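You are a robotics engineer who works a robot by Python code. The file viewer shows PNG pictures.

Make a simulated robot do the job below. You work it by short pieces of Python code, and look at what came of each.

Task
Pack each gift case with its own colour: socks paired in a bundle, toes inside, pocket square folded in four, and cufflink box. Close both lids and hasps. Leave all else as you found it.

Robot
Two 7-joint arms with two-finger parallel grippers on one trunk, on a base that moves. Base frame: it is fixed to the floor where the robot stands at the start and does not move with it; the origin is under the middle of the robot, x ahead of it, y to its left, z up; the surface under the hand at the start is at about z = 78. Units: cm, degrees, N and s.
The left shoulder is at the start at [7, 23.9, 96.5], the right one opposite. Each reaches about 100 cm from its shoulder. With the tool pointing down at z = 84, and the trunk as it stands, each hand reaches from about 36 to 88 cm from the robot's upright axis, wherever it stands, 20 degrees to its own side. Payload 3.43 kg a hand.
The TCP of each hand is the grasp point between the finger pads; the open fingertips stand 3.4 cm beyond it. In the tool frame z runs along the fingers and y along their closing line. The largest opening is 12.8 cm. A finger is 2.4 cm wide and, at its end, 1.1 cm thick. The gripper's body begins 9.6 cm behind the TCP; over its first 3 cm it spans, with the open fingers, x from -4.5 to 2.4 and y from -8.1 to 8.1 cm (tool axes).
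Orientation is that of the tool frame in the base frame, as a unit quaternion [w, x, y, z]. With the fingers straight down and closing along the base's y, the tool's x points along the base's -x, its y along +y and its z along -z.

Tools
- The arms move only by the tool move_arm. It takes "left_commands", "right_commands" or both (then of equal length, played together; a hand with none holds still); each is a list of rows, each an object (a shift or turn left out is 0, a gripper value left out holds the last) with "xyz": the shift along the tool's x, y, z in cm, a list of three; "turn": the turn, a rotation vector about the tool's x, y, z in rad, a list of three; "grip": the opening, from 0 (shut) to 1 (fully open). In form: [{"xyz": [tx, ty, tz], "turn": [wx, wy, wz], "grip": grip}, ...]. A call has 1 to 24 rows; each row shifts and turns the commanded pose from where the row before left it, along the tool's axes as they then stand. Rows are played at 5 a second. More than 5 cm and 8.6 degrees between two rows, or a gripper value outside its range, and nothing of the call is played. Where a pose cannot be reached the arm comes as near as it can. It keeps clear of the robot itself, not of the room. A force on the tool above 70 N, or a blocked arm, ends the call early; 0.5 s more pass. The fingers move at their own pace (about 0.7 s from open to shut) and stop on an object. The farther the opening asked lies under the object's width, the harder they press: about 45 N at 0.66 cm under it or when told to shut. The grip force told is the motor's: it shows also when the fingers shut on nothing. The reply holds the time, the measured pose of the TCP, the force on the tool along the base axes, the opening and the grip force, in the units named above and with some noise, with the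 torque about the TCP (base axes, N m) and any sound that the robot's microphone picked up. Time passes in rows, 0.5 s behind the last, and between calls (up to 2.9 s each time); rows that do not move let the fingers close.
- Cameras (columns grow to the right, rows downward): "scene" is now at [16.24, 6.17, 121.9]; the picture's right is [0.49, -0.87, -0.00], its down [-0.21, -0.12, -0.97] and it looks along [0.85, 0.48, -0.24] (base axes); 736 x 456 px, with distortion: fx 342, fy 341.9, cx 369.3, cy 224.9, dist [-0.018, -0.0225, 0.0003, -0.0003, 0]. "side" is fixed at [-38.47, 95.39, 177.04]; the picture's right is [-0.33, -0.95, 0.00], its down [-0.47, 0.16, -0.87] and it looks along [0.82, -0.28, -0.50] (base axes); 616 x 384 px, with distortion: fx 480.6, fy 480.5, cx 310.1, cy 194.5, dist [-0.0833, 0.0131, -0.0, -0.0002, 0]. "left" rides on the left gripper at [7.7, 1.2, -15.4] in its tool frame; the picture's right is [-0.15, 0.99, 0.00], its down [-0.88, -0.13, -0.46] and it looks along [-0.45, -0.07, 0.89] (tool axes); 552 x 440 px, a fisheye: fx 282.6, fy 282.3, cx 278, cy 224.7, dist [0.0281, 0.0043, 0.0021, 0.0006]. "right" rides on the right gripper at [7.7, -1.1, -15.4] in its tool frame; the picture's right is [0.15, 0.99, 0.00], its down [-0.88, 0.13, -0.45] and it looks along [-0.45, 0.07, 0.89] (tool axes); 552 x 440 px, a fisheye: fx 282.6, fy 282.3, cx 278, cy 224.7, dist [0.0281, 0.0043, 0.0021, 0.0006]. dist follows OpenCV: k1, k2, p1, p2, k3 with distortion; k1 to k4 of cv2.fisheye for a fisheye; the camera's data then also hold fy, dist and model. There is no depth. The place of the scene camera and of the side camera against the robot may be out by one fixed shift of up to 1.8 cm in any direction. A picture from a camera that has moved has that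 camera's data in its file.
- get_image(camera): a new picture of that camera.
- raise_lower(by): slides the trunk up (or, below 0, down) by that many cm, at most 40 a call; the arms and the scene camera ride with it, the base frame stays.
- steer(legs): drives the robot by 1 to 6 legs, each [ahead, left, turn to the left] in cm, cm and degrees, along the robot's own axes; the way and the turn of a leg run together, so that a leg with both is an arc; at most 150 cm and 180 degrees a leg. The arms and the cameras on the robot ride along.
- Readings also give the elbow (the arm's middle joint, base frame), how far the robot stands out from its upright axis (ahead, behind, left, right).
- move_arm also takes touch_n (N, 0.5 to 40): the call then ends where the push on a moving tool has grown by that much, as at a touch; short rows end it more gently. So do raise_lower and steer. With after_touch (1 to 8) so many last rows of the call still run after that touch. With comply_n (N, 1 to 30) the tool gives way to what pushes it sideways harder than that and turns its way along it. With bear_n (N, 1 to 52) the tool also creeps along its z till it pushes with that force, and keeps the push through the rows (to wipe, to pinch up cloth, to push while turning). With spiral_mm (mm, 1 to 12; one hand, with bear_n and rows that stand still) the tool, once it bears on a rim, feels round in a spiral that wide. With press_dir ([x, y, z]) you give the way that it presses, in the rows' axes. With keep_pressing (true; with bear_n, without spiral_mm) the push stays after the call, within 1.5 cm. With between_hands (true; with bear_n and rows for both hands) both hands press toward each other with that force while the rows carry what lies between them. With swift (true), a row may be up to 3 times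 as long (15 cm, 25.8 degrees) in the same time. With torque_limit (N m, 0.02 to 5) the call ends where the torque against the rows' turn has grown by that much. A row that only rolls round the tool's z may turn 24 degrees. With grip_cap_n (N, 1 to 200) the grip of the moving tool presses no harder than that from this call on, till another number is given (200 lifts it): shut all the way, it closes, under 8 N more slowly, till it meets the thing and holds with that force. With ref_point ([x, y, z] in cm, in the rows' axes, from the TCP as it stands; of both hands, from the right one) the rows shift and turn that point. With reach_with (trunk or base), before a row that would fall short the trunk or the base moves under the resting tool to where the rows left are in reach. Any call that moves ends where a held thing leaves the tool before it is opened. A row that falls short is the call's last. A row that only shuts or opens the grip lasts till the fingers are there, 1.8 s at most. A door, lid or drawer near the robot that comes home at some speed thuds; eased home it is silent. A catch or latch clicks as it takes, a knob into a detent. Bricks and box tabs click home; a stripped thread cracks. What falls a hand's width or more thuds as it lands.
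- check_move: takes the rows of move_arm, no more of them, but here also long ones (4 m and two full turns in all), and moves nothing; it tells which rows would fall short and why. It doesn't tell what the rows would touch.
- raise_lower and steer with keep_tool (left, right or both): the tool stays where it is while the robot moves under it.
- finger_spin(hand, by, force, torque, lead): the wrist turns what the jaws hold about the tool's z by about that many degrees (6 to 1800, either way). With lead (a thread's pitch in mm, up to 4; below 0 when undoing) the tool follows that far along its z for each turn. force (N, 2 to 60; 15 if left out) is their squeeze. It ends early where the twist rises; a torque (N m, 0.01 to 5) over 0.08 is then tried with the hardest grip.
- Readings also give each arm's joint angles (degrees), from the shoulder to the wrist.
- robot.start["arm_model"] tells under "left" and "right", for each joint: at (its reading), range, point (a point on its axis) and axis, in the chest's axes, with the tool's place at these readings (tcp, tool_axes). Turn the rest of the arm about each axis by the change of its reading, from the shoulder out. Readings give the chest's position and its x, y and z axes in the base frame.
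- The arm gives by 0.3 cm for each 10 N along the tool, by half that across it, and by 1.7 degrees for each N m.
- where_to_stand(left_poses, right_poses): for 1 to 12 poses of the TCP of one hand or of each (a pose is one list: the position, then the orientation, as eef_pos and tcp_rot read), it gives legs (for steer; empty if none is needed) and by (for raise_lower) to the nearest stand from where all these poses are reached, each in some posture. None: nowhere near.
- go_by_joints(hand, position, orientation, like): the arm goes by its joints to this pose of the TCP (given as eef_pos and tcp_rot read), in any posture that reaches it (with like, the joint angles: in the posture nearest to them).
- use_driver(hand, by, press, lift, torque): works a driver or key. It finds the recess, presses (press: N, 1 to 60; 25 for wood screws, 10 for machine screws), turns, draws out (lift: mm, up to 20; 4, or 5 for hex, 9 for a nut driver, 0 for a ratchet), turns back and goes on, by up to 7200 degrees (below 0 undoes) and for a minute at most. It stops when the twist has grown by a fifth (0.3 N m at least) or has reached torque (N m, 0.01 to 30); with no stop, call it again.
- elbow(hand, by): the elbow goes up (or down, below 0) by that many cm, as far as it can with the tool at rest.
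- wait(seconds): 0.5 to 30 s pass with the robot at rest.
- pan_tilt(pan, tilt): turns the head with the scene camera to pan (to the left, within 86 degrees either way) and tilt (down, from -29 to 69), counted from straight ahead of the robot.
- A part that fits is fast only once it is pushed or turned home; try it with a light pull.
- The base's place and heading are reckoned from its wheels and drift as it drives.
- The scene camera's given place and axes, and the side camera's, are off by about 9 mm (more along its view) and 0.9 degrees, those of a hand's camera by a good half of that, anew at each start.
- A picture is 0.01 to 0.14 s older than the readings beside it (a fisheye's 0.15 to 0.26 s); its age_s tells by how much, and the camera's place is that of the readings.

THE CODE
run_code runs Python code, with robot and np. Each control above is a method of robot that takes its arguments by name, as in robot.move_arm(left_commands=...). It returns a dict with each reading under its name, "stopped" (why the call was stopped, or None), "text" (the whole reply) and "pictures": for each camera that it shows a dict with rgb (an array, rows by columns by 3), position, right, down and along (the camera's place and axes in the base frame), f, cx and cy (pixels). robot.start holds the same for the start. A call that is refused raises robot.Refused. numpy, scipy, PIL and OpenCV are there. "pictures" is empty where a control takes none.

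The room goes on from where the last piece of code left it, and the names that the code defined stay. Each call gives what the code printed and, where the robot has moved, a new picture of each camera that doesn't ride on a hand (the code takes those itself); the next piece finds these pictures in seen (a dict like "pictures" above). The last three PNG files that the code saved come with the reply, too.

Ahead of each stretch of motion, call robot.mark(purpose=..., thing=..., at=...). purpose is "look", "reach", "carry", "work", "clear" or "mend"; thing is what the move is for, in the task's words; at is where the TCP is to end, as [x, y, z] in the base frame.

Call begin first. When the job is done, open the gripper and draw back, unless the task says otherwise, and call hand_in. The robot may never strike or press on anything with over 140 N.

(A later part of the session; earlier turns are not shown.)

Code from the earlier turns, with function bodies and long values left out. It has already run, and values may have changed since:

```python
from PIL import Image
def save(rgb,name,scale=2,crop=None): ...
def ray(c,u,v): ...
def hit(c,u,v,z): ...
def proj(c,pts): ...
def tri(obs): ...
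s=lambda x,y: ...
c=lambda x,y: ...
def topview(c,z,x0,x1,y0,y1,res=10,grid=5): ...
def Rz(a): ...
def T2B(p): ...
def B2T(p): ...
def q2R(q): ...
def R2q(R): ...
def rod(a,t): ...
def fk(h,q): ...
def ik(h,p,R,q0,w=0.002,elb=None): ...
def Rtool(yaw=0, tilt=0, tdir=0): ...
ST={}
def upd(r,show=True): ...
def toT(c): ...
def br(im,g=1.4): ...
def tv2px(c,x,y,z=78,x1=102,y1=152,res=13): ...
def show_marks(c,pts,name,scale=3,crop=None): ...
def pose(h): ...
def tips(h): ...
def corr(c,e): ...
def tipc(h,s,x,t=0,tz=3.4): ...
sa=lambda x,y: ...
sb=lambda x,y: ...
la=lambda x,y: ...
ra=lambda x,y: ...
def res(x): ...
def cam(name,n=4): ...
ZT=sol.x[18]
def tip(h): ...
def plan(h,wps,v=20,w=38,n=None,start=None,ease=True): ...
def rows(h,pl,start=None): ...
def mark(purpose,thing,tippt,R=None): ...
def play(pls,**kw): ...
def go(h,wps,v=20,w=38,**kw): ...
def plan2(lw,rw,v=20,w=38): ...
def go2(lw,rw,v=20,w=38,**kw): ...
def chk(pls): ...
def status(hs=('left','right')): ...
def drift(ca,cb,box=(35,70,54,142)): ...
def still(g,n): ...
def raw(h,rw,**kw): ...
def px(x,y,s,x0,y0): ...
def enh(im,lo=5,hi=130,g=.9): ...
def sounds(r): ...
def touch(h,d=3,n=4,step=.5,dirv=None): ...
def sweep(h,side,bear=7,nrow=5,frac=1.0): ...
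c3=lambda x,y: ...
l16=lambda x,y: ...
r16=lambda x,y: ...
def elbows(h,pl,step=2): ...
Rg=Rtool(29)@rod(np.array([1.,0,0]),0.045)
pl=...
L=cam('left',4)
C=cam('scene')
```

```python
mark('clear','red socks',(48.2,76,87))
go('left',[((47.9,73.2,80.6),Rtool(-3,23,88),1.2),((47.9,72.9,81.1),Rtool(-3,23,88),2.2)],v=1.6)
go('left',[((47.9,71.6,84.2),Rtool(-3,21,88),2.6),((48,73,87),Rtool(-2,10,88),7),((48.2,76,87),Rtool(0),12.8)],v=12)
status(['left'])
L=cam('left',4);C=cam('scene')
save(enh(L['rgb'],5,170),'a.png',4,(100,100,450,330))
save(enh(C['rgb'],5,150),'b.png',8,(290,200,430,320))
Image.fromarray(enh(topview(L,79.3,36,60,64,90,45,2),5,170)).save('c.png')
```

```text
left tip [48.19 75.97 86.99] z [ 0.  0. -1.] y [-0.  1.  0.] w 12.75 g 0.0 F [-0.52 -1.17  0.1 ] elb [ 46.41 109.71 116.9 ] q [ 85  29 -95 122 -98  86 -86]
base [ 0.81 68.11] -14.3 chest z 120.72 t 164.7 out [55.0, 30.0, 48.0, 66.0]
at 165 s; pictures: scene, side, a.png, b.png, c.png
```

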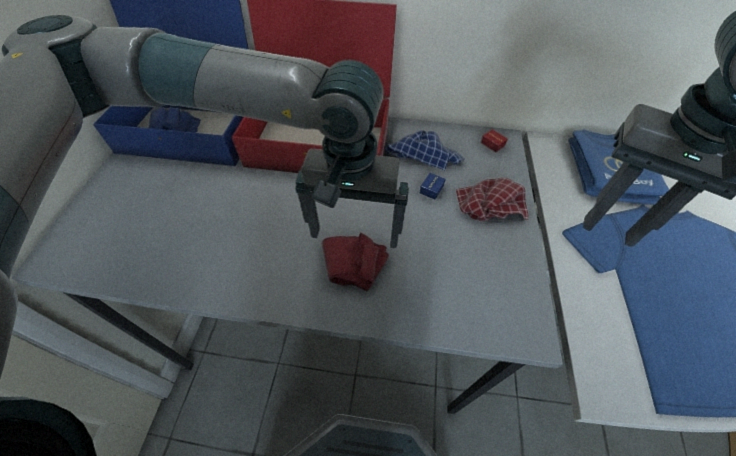

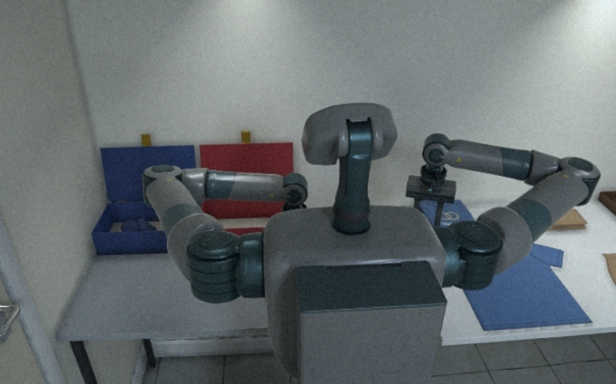

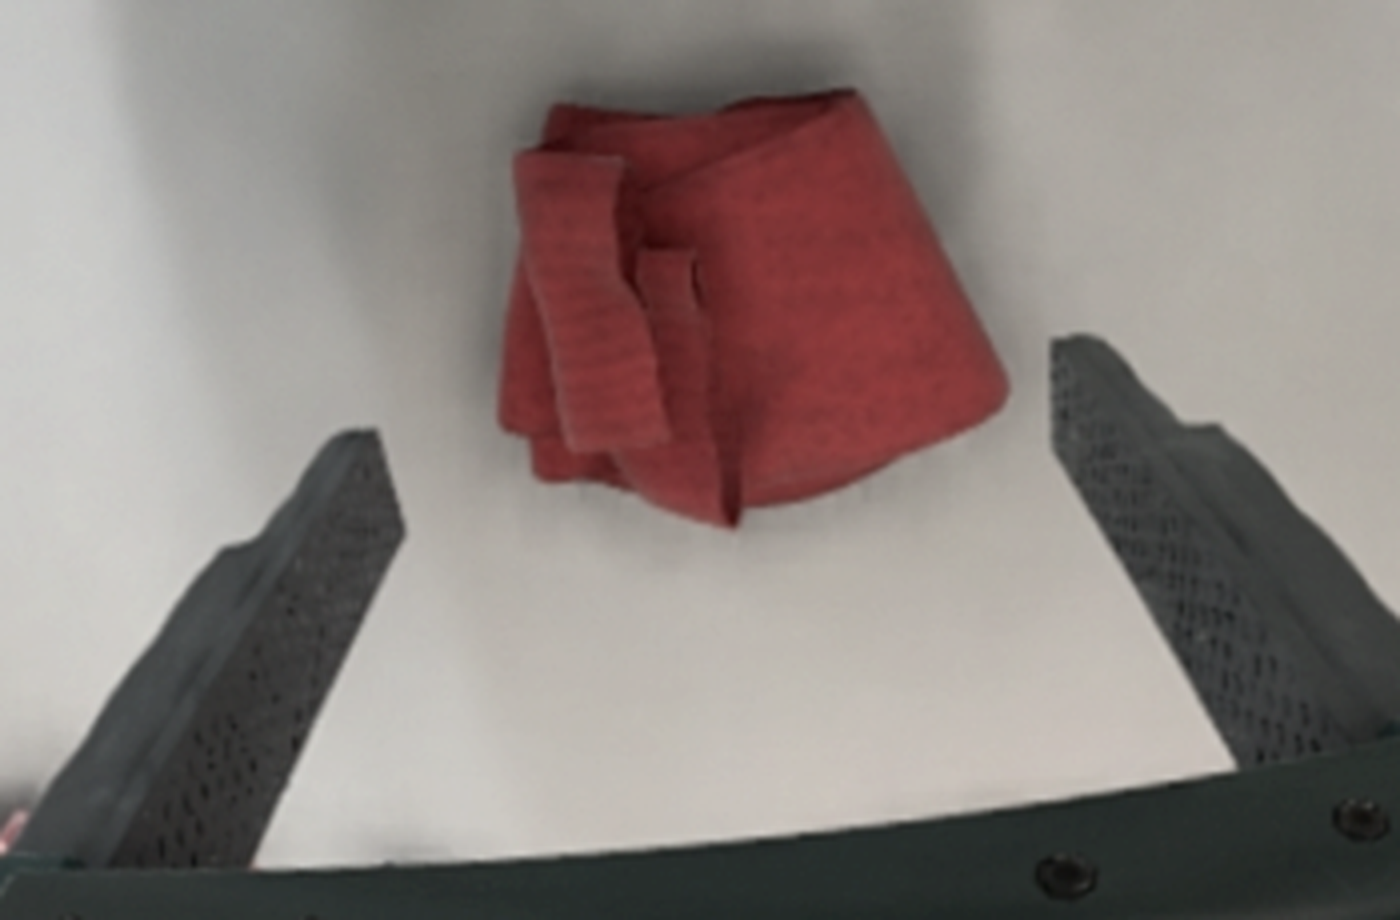

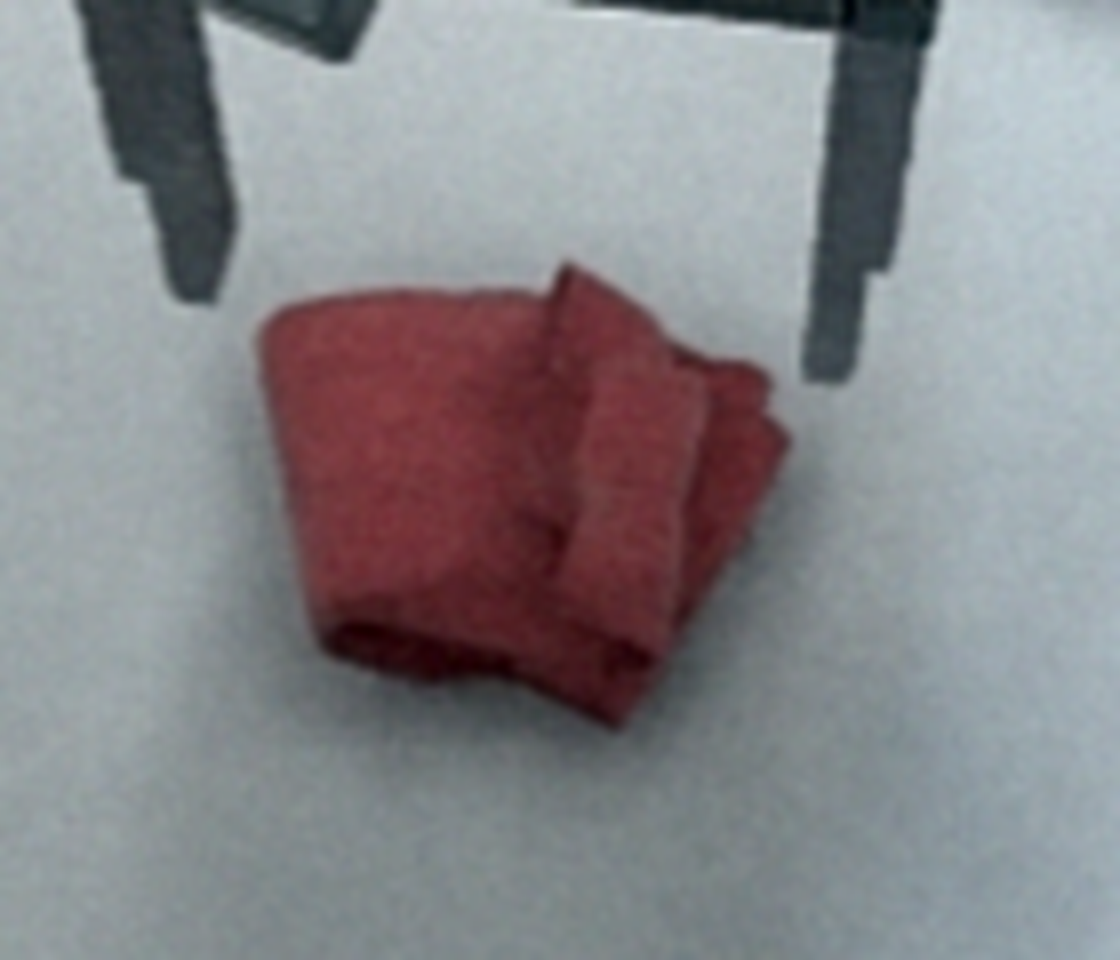

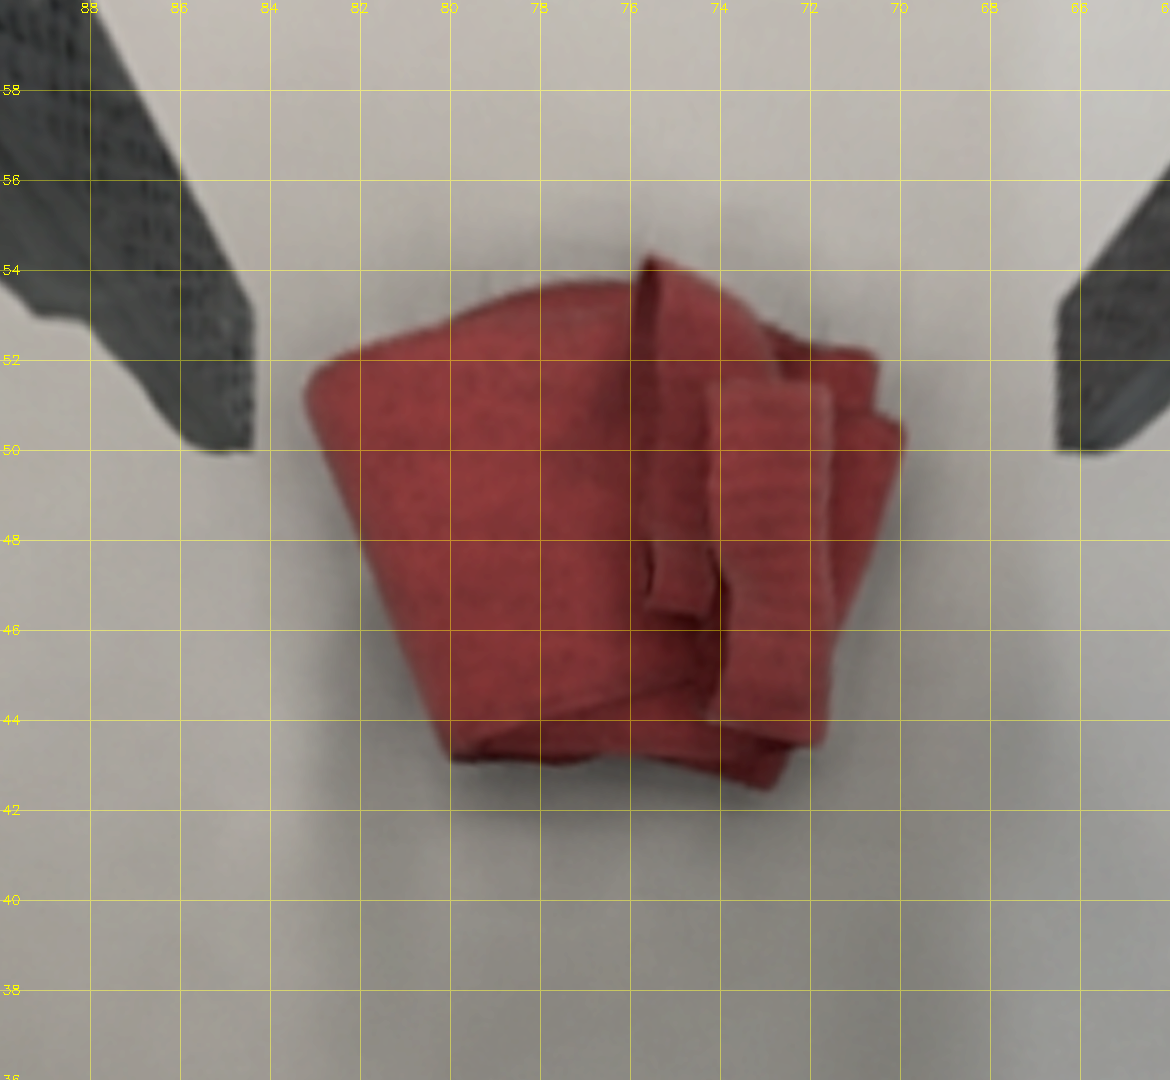

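```python
Rg=Rtool(2);g=np.array([47.8,76.2,78.3])
mark('reach','red sock bundle',g,Rg)
go('left',[(g+[0,0,5],Rg,12.8),(g+[0,0,1.2],Rg,12.8)],v=12)
touch('left',2.5,n=3)
raw('left',[{'grip':.6},{'grip':.3},{'grip':0.0}],bear_n=3,grip_cap_n=12)
status(['left'])
L=cam('left',2);save(enh(L['rgb'],5,170),'a.png',3,(100,60,450,330))
Rp=Rtool(0,12,0)
pl=plan('left',[((48.5,77,88),Rtool(2)),((60,86,94.5),Rtool(1,5,0)),((77,96,94),Rp),((80.2,97.6,88.5),Rp),((80.5,97.8,81),Rp)],v=18)
r=chk({'left':pl})
if 'every row' in r['text'] and ST['left_width']>1.3:
    mark('carry','red sock bundle',(80.5,97.8,79.2),Rp)
    play({'left':pl});status(['left'])
    L=cam('left',2);save(enh(L['rgb'],5,170),'b.png',2.5)
```

```text
STOPPED stopped in row 5 (left hand): the force on the tool changed by as much as was asked; the commanded pose now lies on the row's line, as far along as the tool got
left tip [47.75 76.22 77.99] z [-0.  0. -1.] y [-0.03  1.    0.  ] w 2.62 g 7.6 F [ 0.29 -0.34  2.8 ] elb [ 45.51 109.59 111.  ] q [  76   28 -100  118 -108   82  -86]
base [ 0.81 68.11] -14.3 chest z 120.72 t 176.0 out [54.0, 30.0, 48.0, 66.0]
CHECK every row is in reach
left tip [80.46 97.86 80.96] z [ 0.21 -0.   -0.98] y [-0.  1. -0.] w 2.48 g 7.5 F [ 0.03 -0.1  -0.2 ] elb [ 44.52 112.63 113.8 ] q [  80   33  -91   65 -102   70 -146]
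base [ 0.81 68.11] -14.3 chest z 120.64 t 180.9 out [82.0, 30.0, 52.0, 66.0]
at 181 s; pictures: scene, side, a.png, b.png
```

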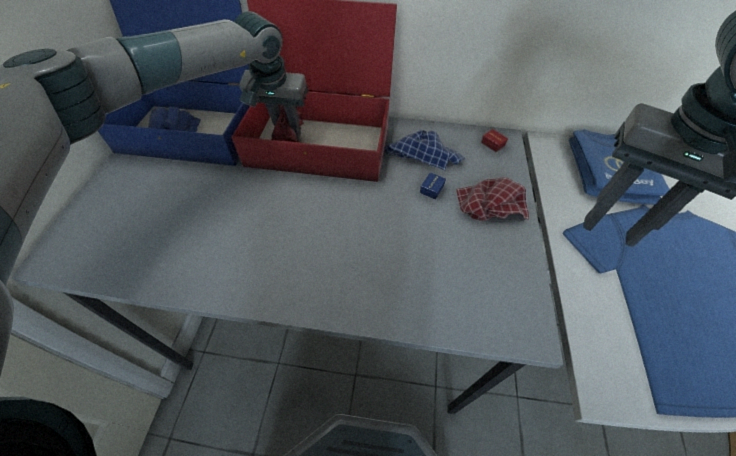

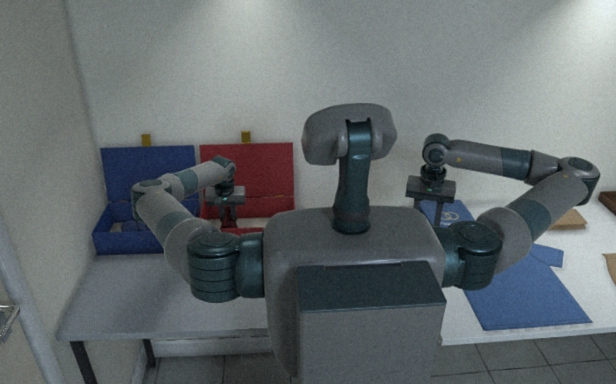

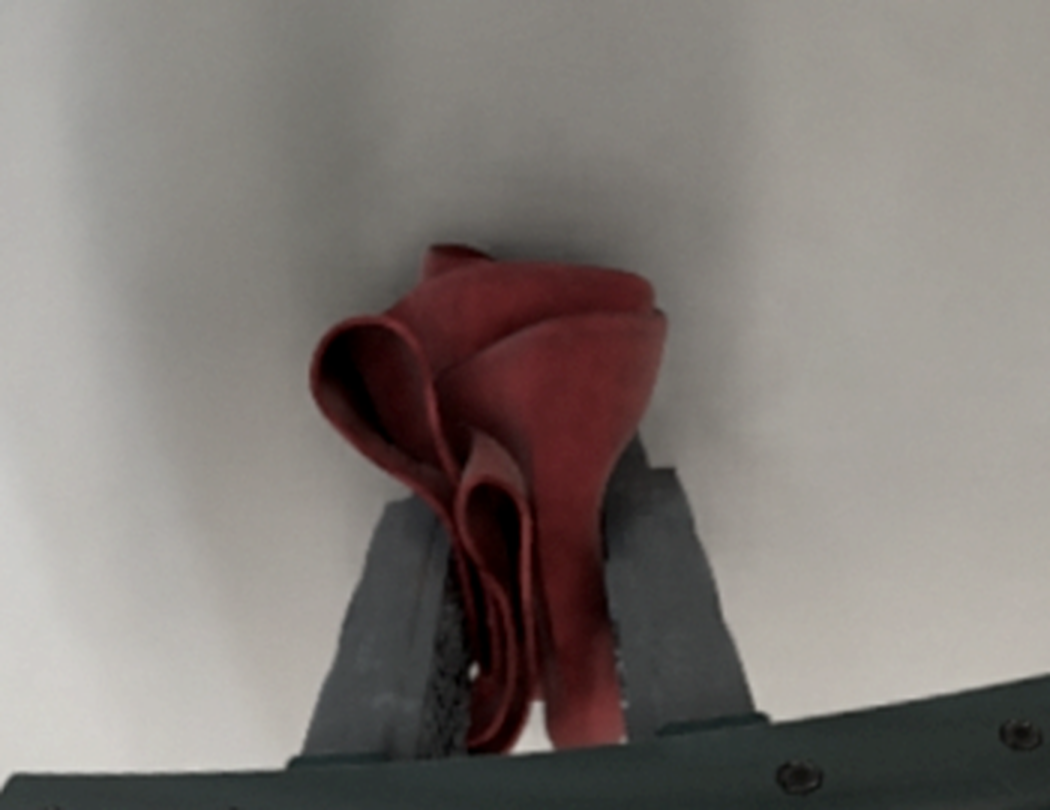

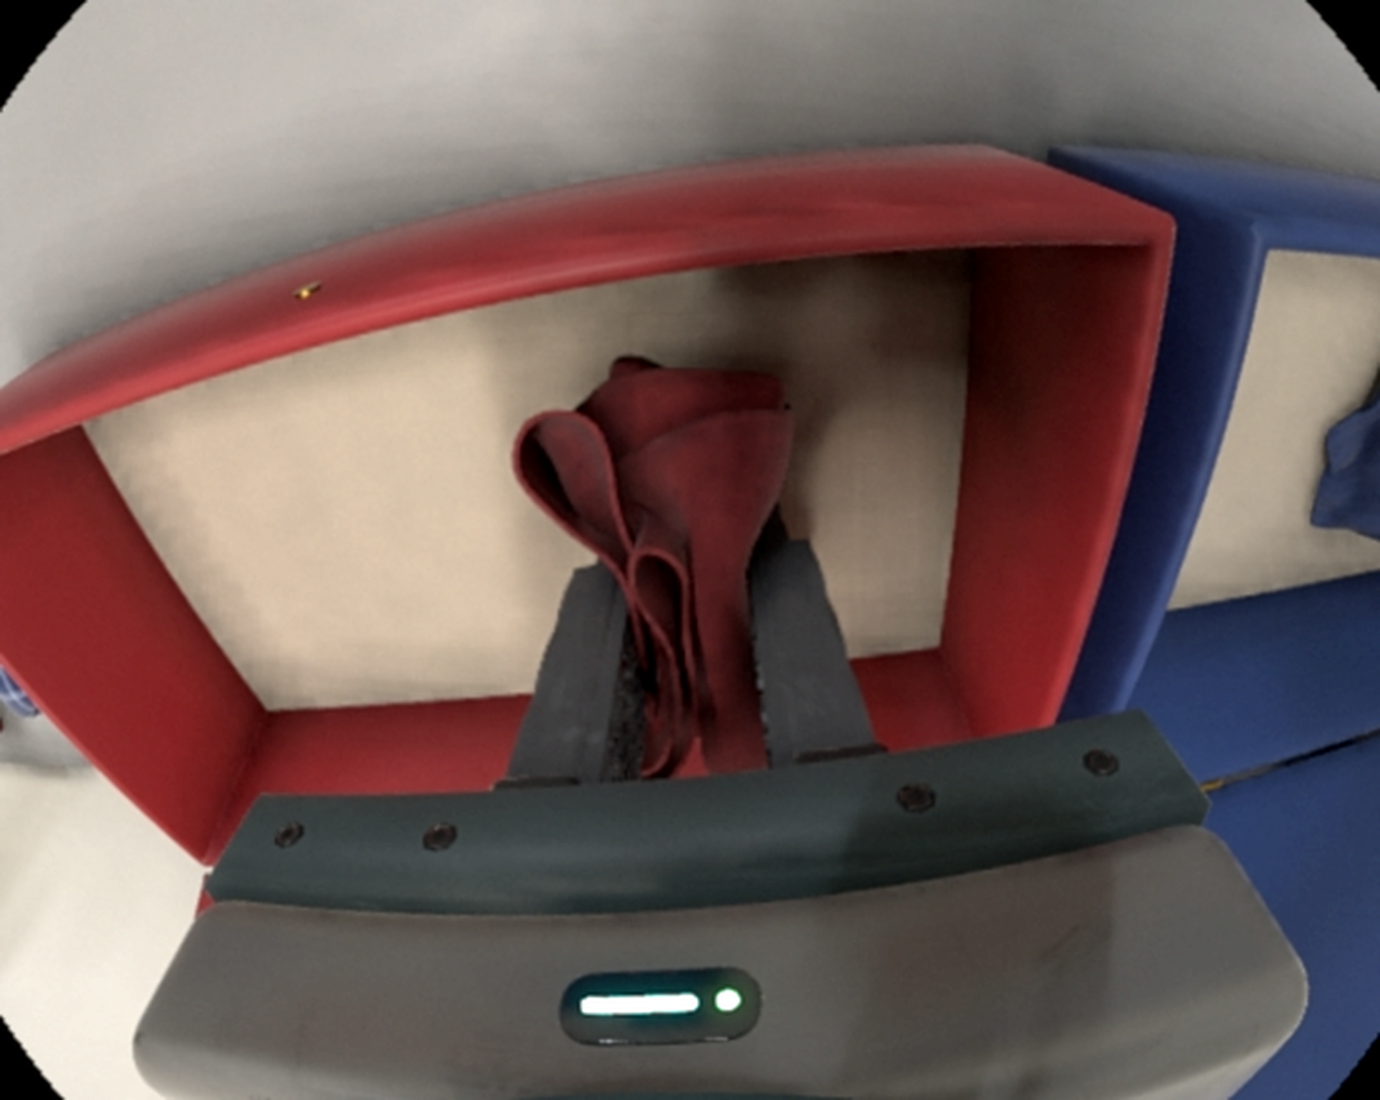

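```python
touch('left',3,n=3,step=.45);status(['left'])
p,R=tip('left')
mark('clear','red sock bundle',(75,97.5,93),Rp)
go('left',[(p+[0,0,.1],Rp,3),(p+[0,0,.15],Rp,7),(p+[0,0,.25],Rp,11.5)],v=0.18,grip_cap_n=200)
go('left',[(p-Rp[:,2]*6,Rp,11.5),((76.5,97.5,93),Rp,11.5)],v=14)
status(['left'])
L=cam('left',4);C=cam('scene',8);R_=cam('right',6)
save(enh(L['rgb'],5,170),'a.png',4,(80,80,450,320))
save(enh(C['rgb'],5,170),'b.png',8,(375,115,545,235))
```

```text
STOPPED stopped in row 7 (left hand): the force on the tool changed by as much as was asked; the commanded pose now lies on the row's line, as far along as the tool got
left tip [80.54 97.84 78.8 ] z [ 0.21  0.   -0.98] y [-0.  1.  0.] w 2.48 g 7.7 F [ 0.66 -0.14  1.7 ] elb [ 44.55 112.12 112.6 ] q [  78   32  -91   63 -102   68 -147]
base [ 0.81 68.11] -14.3 chest z 120.63 t 182.9 out [82.0, 30.0, 51.0, 66.0]
left tip [76.4  97.58 93.02] z [ 0.21 -0.01 -0.98] y [-0.    1.   -0.01] w 11.53 g 0.0 F [ 0.34 -0.12 -0.3 ] elb [ 42.35 117.03 119.8 ] q [  88   40  -89   80  -99   80 -139]
base [ 0.81 68.11] -14.3 chest z 120.64 t 187.0 out [77.0, 30.0, 56.0, 66.0]
at 187 s; pictures: scene, side, a.png, b.png
```

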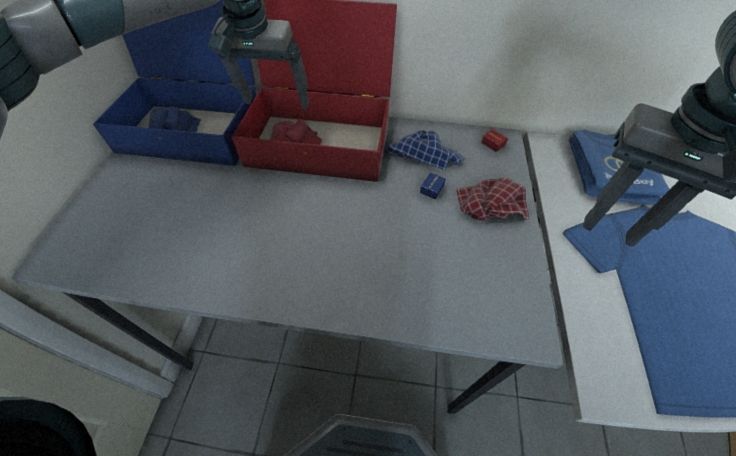

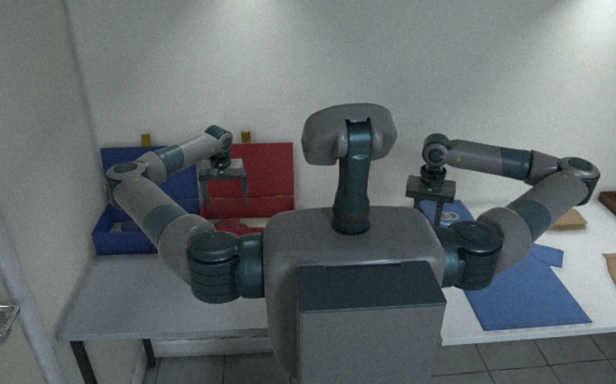

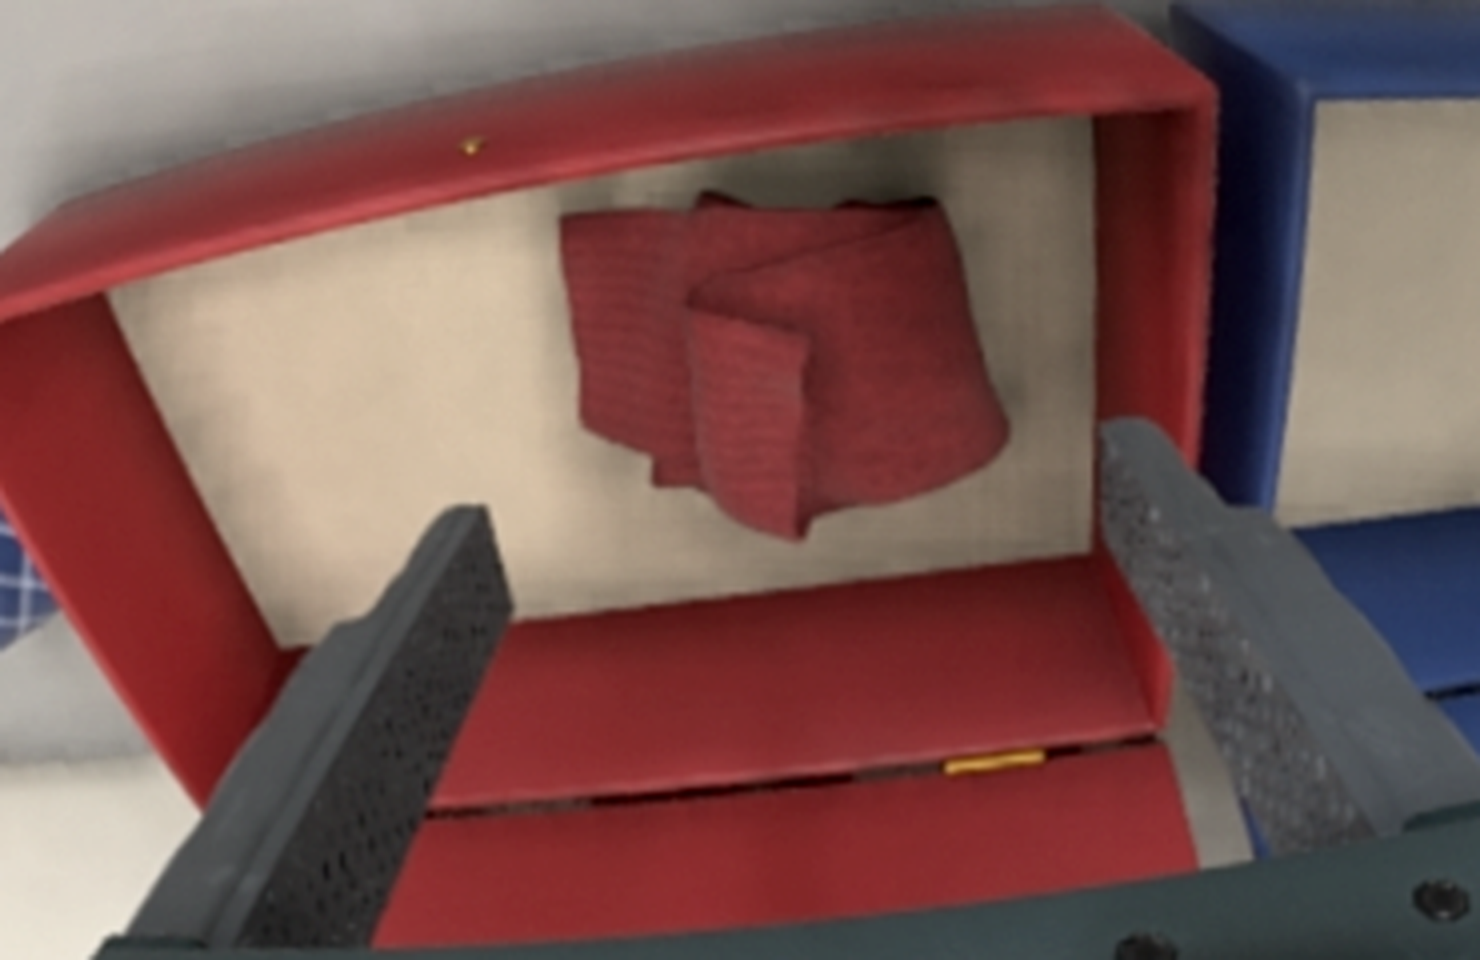

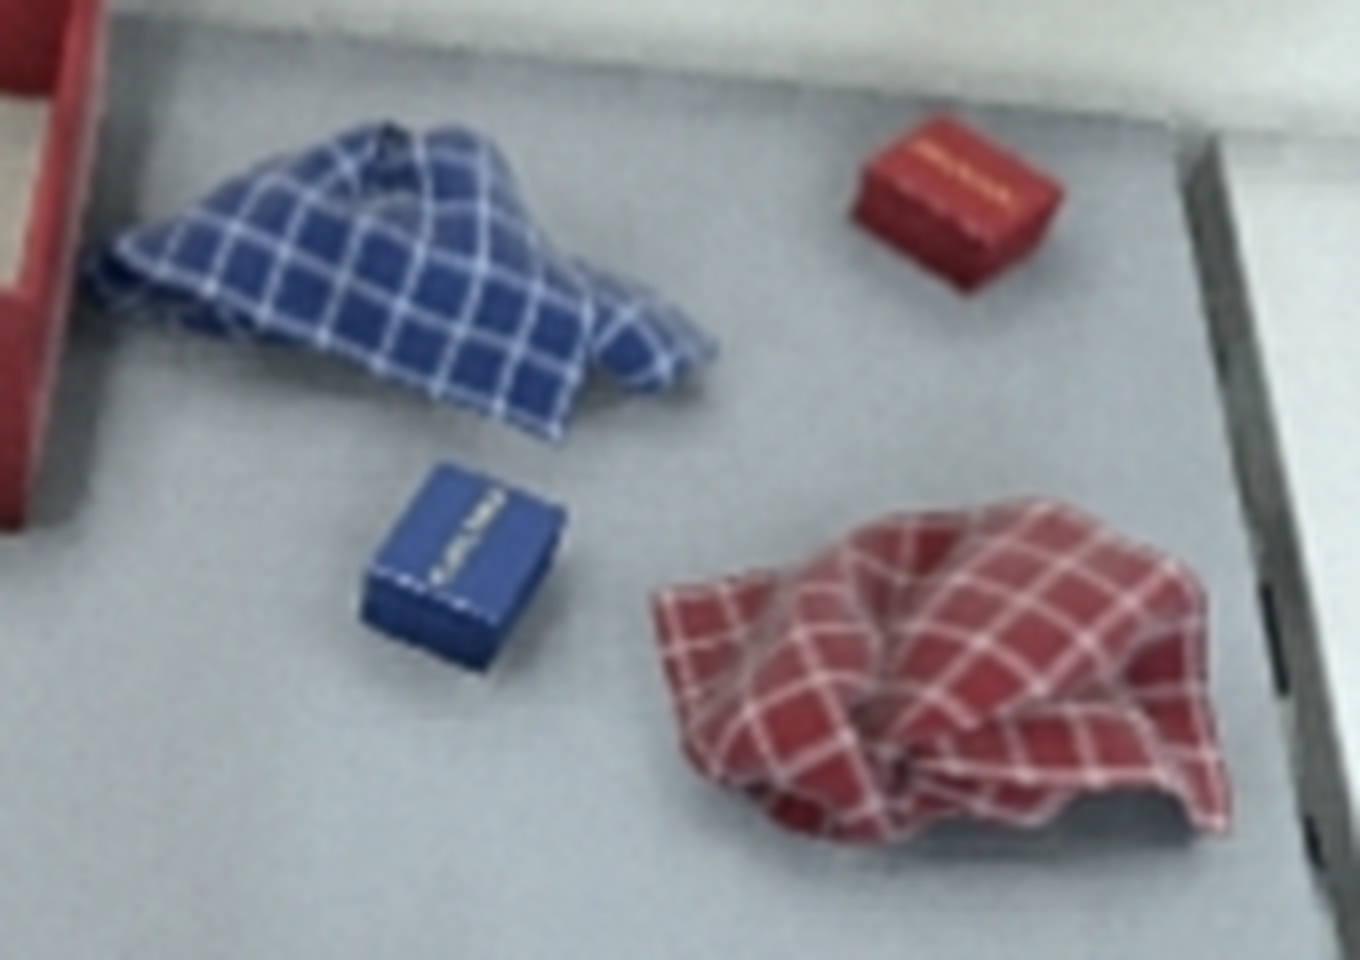

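```python
mark('reach','red pocket square',(70,52,90))
pls=plan2([((62,100,95),Rtool(5,3,0),5)],[((60,45,96),Rtool(-8),7),((69.5,51,89.5),Rtool(0,4,0),8)],v=20)
chk(pls);play(pls);status()
R2=cam('right',8);C=cam('scene',6)
save(enh(R2['rgb'],5,200),'a.png',4,(110,60,460,330))
Image.fromarray(enh(topview(R2,79,58,82,36,66,45,2),5,200)).save('b.png')
```

```text
CHECK every row is in reach
left tip [ 61.98 100.07  95.03] z [ 0.05 -0.   -1.  ] y [-0.08  1.   -0.01] w 5.03 g 0.0 F [ 0.49 -0.29 -0.1 ] elb [ 36.23 123.91 121.1 ] q [  91   52  -88  103  -91   90 -125]
right tip [69.54 50.99 89.61] z [ 0.07 -0.   -1.  ] y [-0.  1. -0.] w 7.96 g 0.1 F [ 0.41  0.83 -0.7 ] elb [ 46.03  24.51 118.6 ] q [  87   32  -91   88  -96   85 -123]
base [ 0.81 68.11] -14.3 chest z 120.56 t 189.8 out [73.0, 30.0, 63.0, 51.0]
at 190 s; pictures: scene, side, a.png, b.png
```

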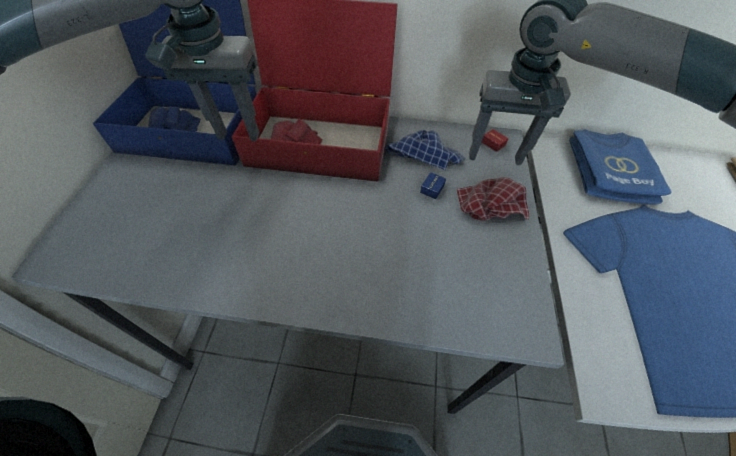

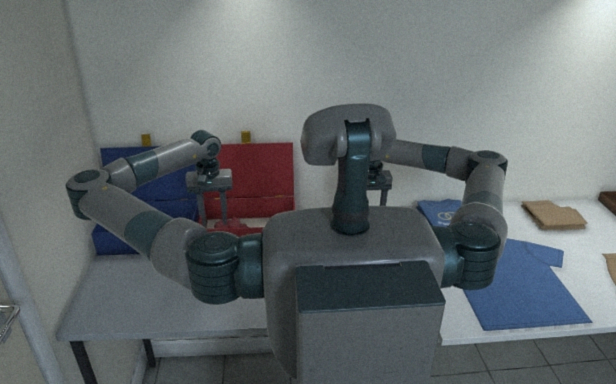

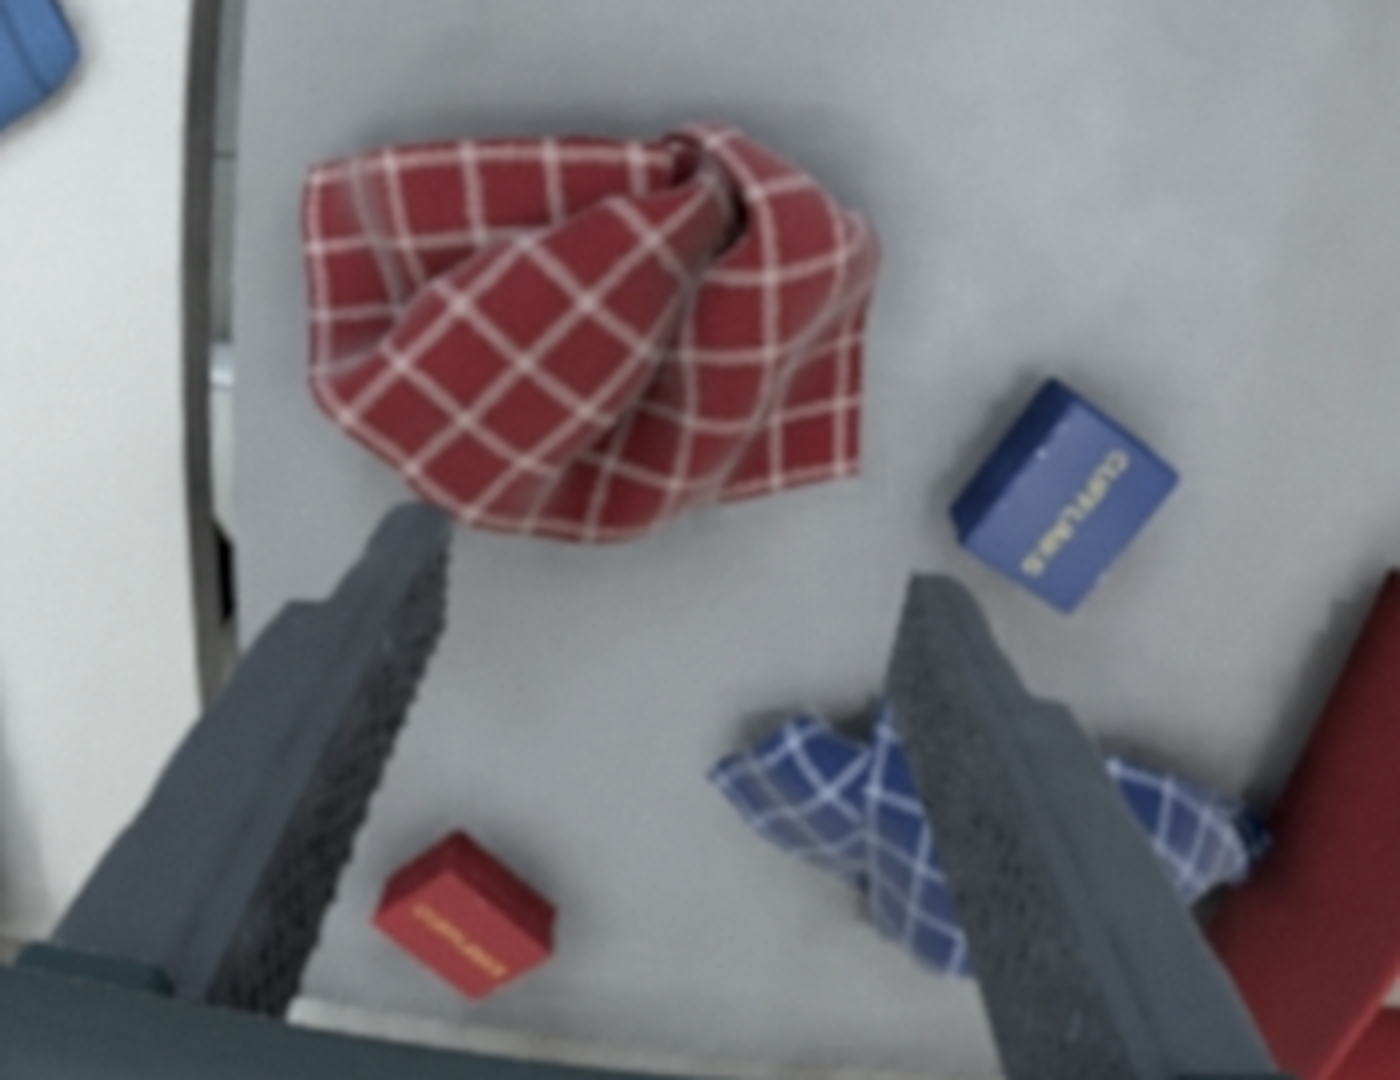

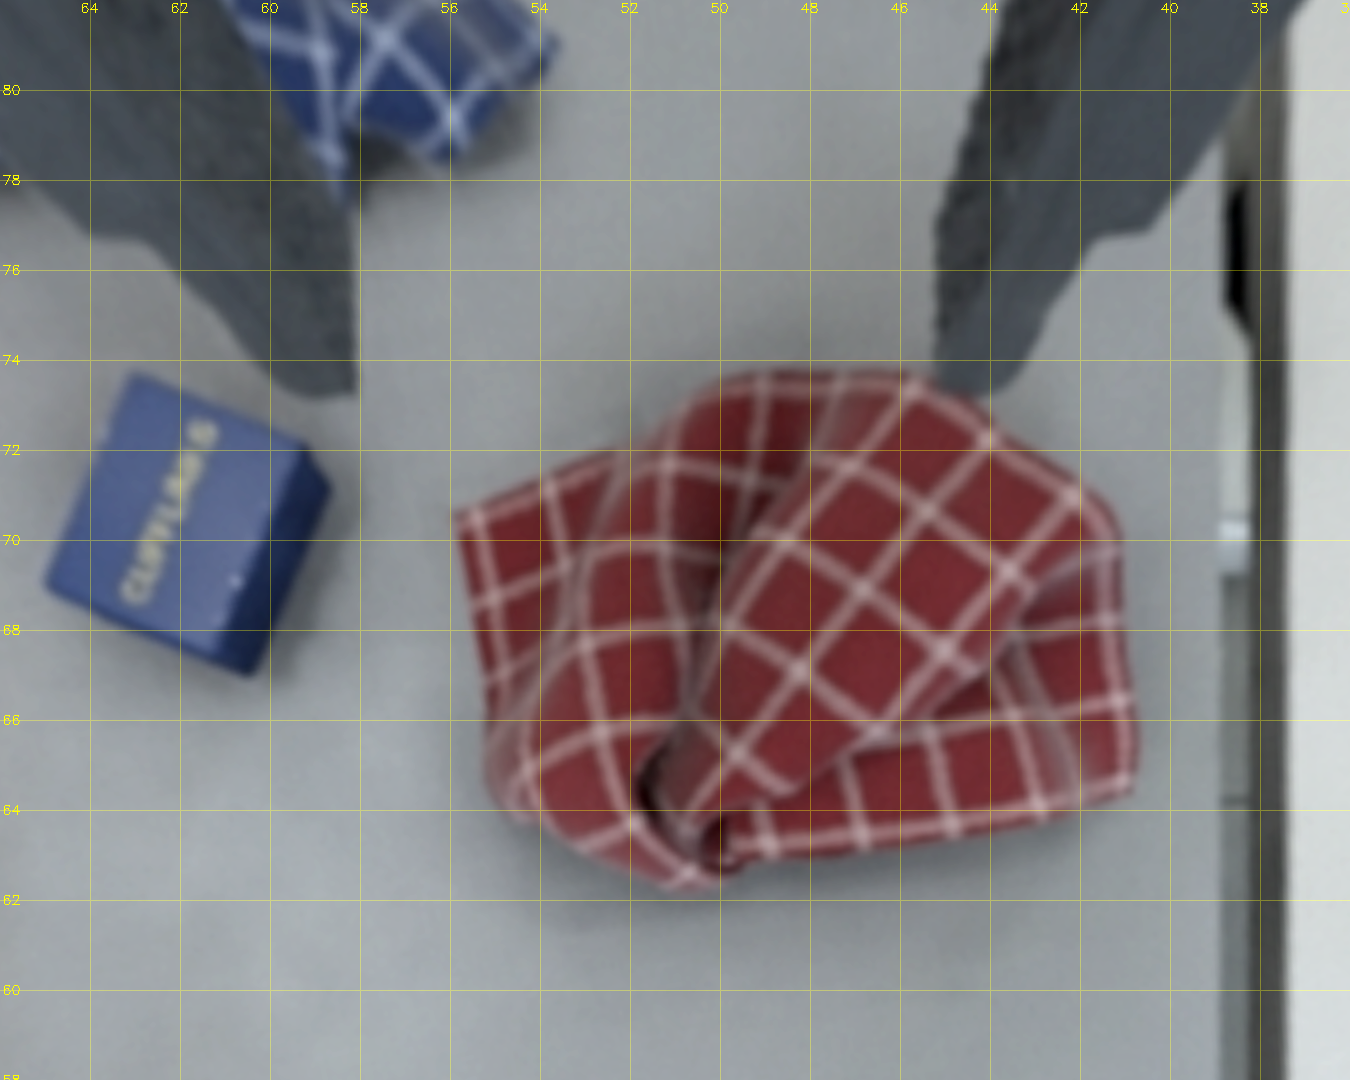

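```python
Rg=Rtool(-33);g=np.array([65.65,42.4,78.2])
mark('reach','red pocket square',g,Rg)
go('right',[((66.3,44,86),Rtool(-25),3.6),(g+[0,0,3.2],Rg,3.2)],v=14)
status(['right'])
R3=cam('right',6)
save(enh(R3['rgb'],5,200),'a.png',5,(170,90,440,290))
Image.fromarray(enh(topview(R3,78.3,58,76,34,56,55,1),5,200)).save('b.png')
print(tri([(R2,*px(310,170,4,110,60)),(C,*px(1225,830,8,375,115))]))
```

```text
right tip [65.56 42.33 81.4 ] z [-0.  0. -1.] y [0.55 0.84 0.  ] w 3.16 g 0.1 F [0.9  0.13 0.3 ] elb [ 41.81  18.46 114.2 ] q [ 80  41 -92  91 -98  81 -96]
base [ 0.81 68.11] -14.3 chest z 120.56 t 191.7 out [70.0, 30.0, 63.0, 57.0]
(array([64.6 , 40.64, 78.1 ]), [0.034881980431169926, 0.03488198043116471])
at 192 s; pictures: scene, side, a.png, b.png
```

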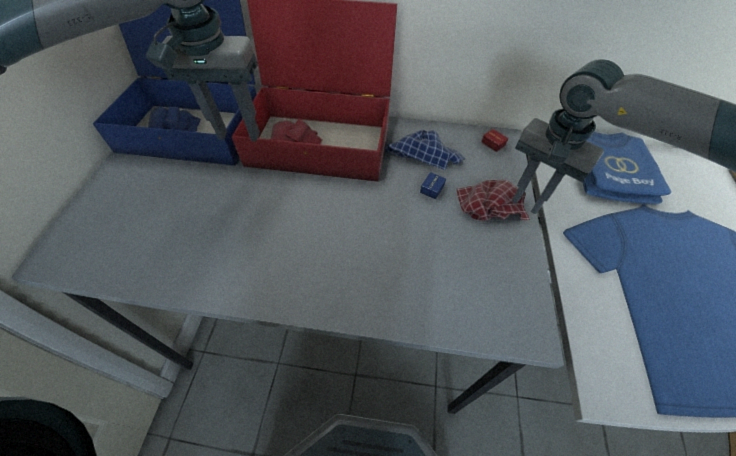

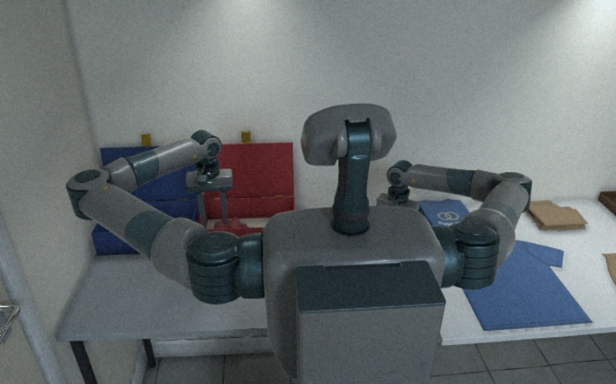

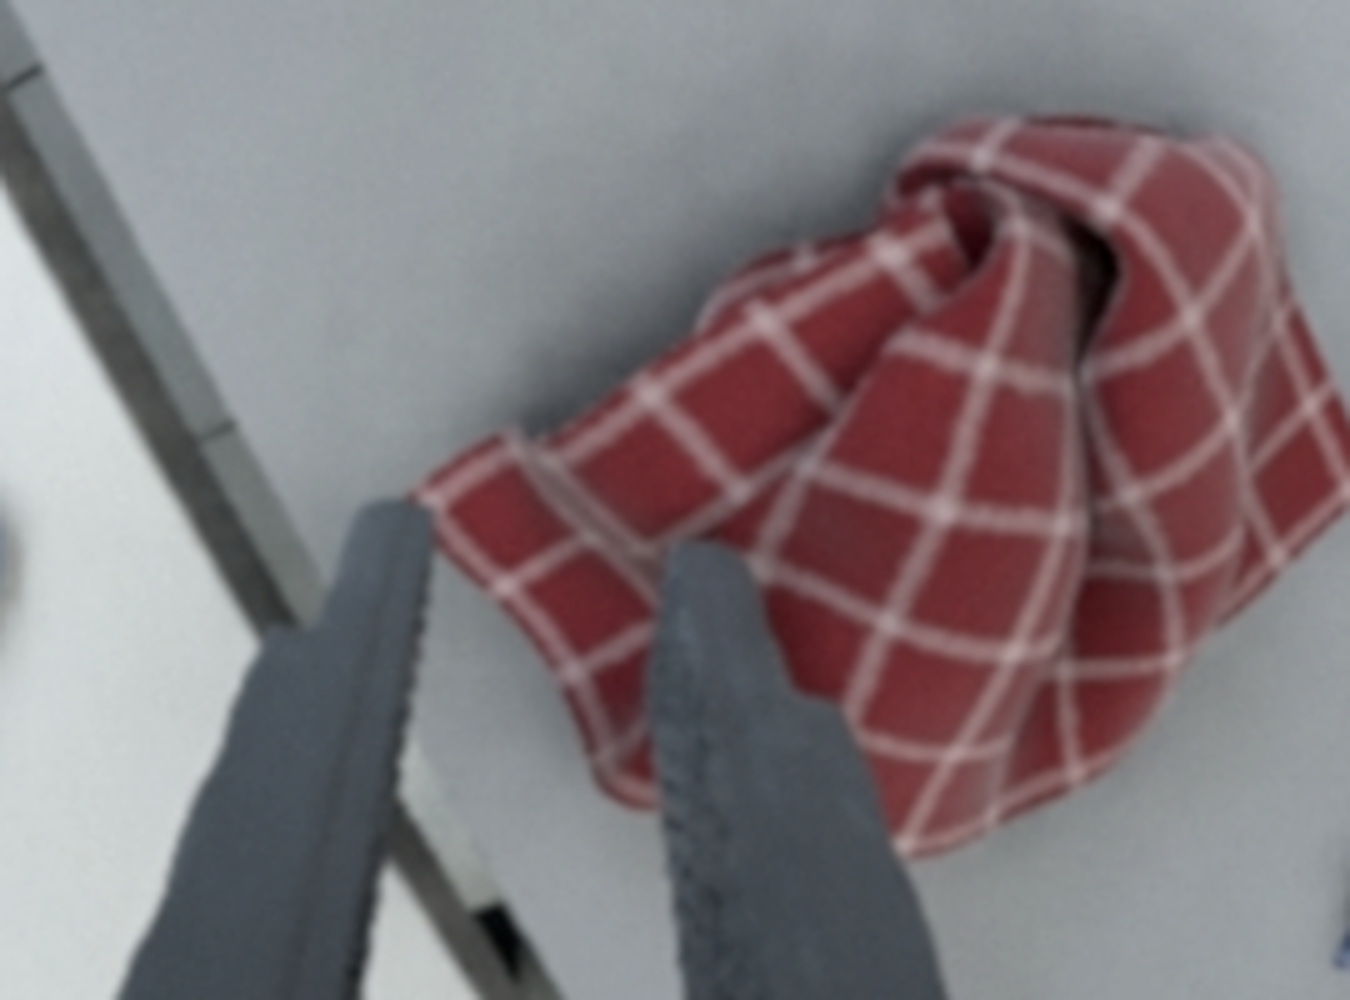

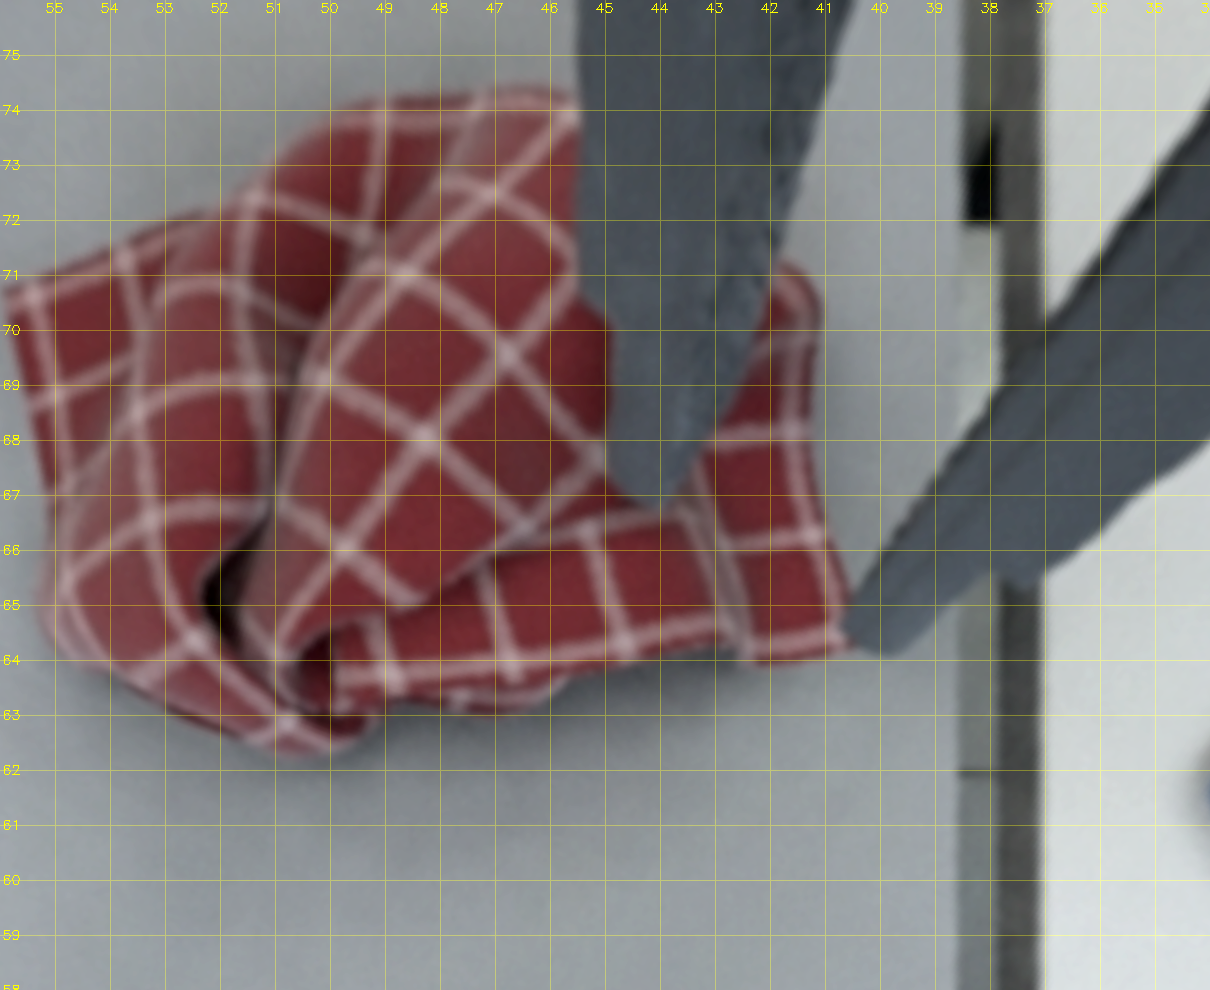

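```python
go('right',[((65.55,42.3,79.2),Rg)],v=5)
touch('right',2,n=3,step=.4);status(['right'])
R3=cam('right',3);save(enh(R3['rgb'],5,200),'a.png',4,(170,90,440,290))
raw('right',[{'grip':0.0}],bear_n=5)
status(['right'])
R3=cam('right',3);save(enh(R3['rgb'],5,200),'b.png',4,(170,90,440,290))
```

```text
STOPPED stopped in row 4 (right hand): the force on the tool changed by as much as was asked; the commanded pose now lies on the row's line, as far along as the tool got
right tip [65.61 42.36 78.41] z [ 0.    0.01 -1.  ] y [0.54 0.84 0.01] w 3.16 g 0.0 F [-0.62 -0.78  2.1 ] elb [ 41.64  18.72 112.6 ] q [  77   40  -92   90 -100   79  -96]
base [ 0.81 68.11] -14.3 chest z 120.55 t 194.6 out [70.0, 30.0, 63.0, 57.0]
right tip [65.61 42.31 78.37] z [ 0.01 -0.   -1.  ] y [0.54 0.84 0.  ] w 0.17 g 45.0 F [0.55 0.66 4.6 ] elb [ 41.64  18.72 112.6 ] q [  77   40  -93   90 -101   79  -96]
base [ 0.81 68.11] -14.3 chest z 120.56 t 195.8 out [70.0, 30.0, 63.0, 57.0]
at 196 s; pictures: scene, side, a.png, b.png
```

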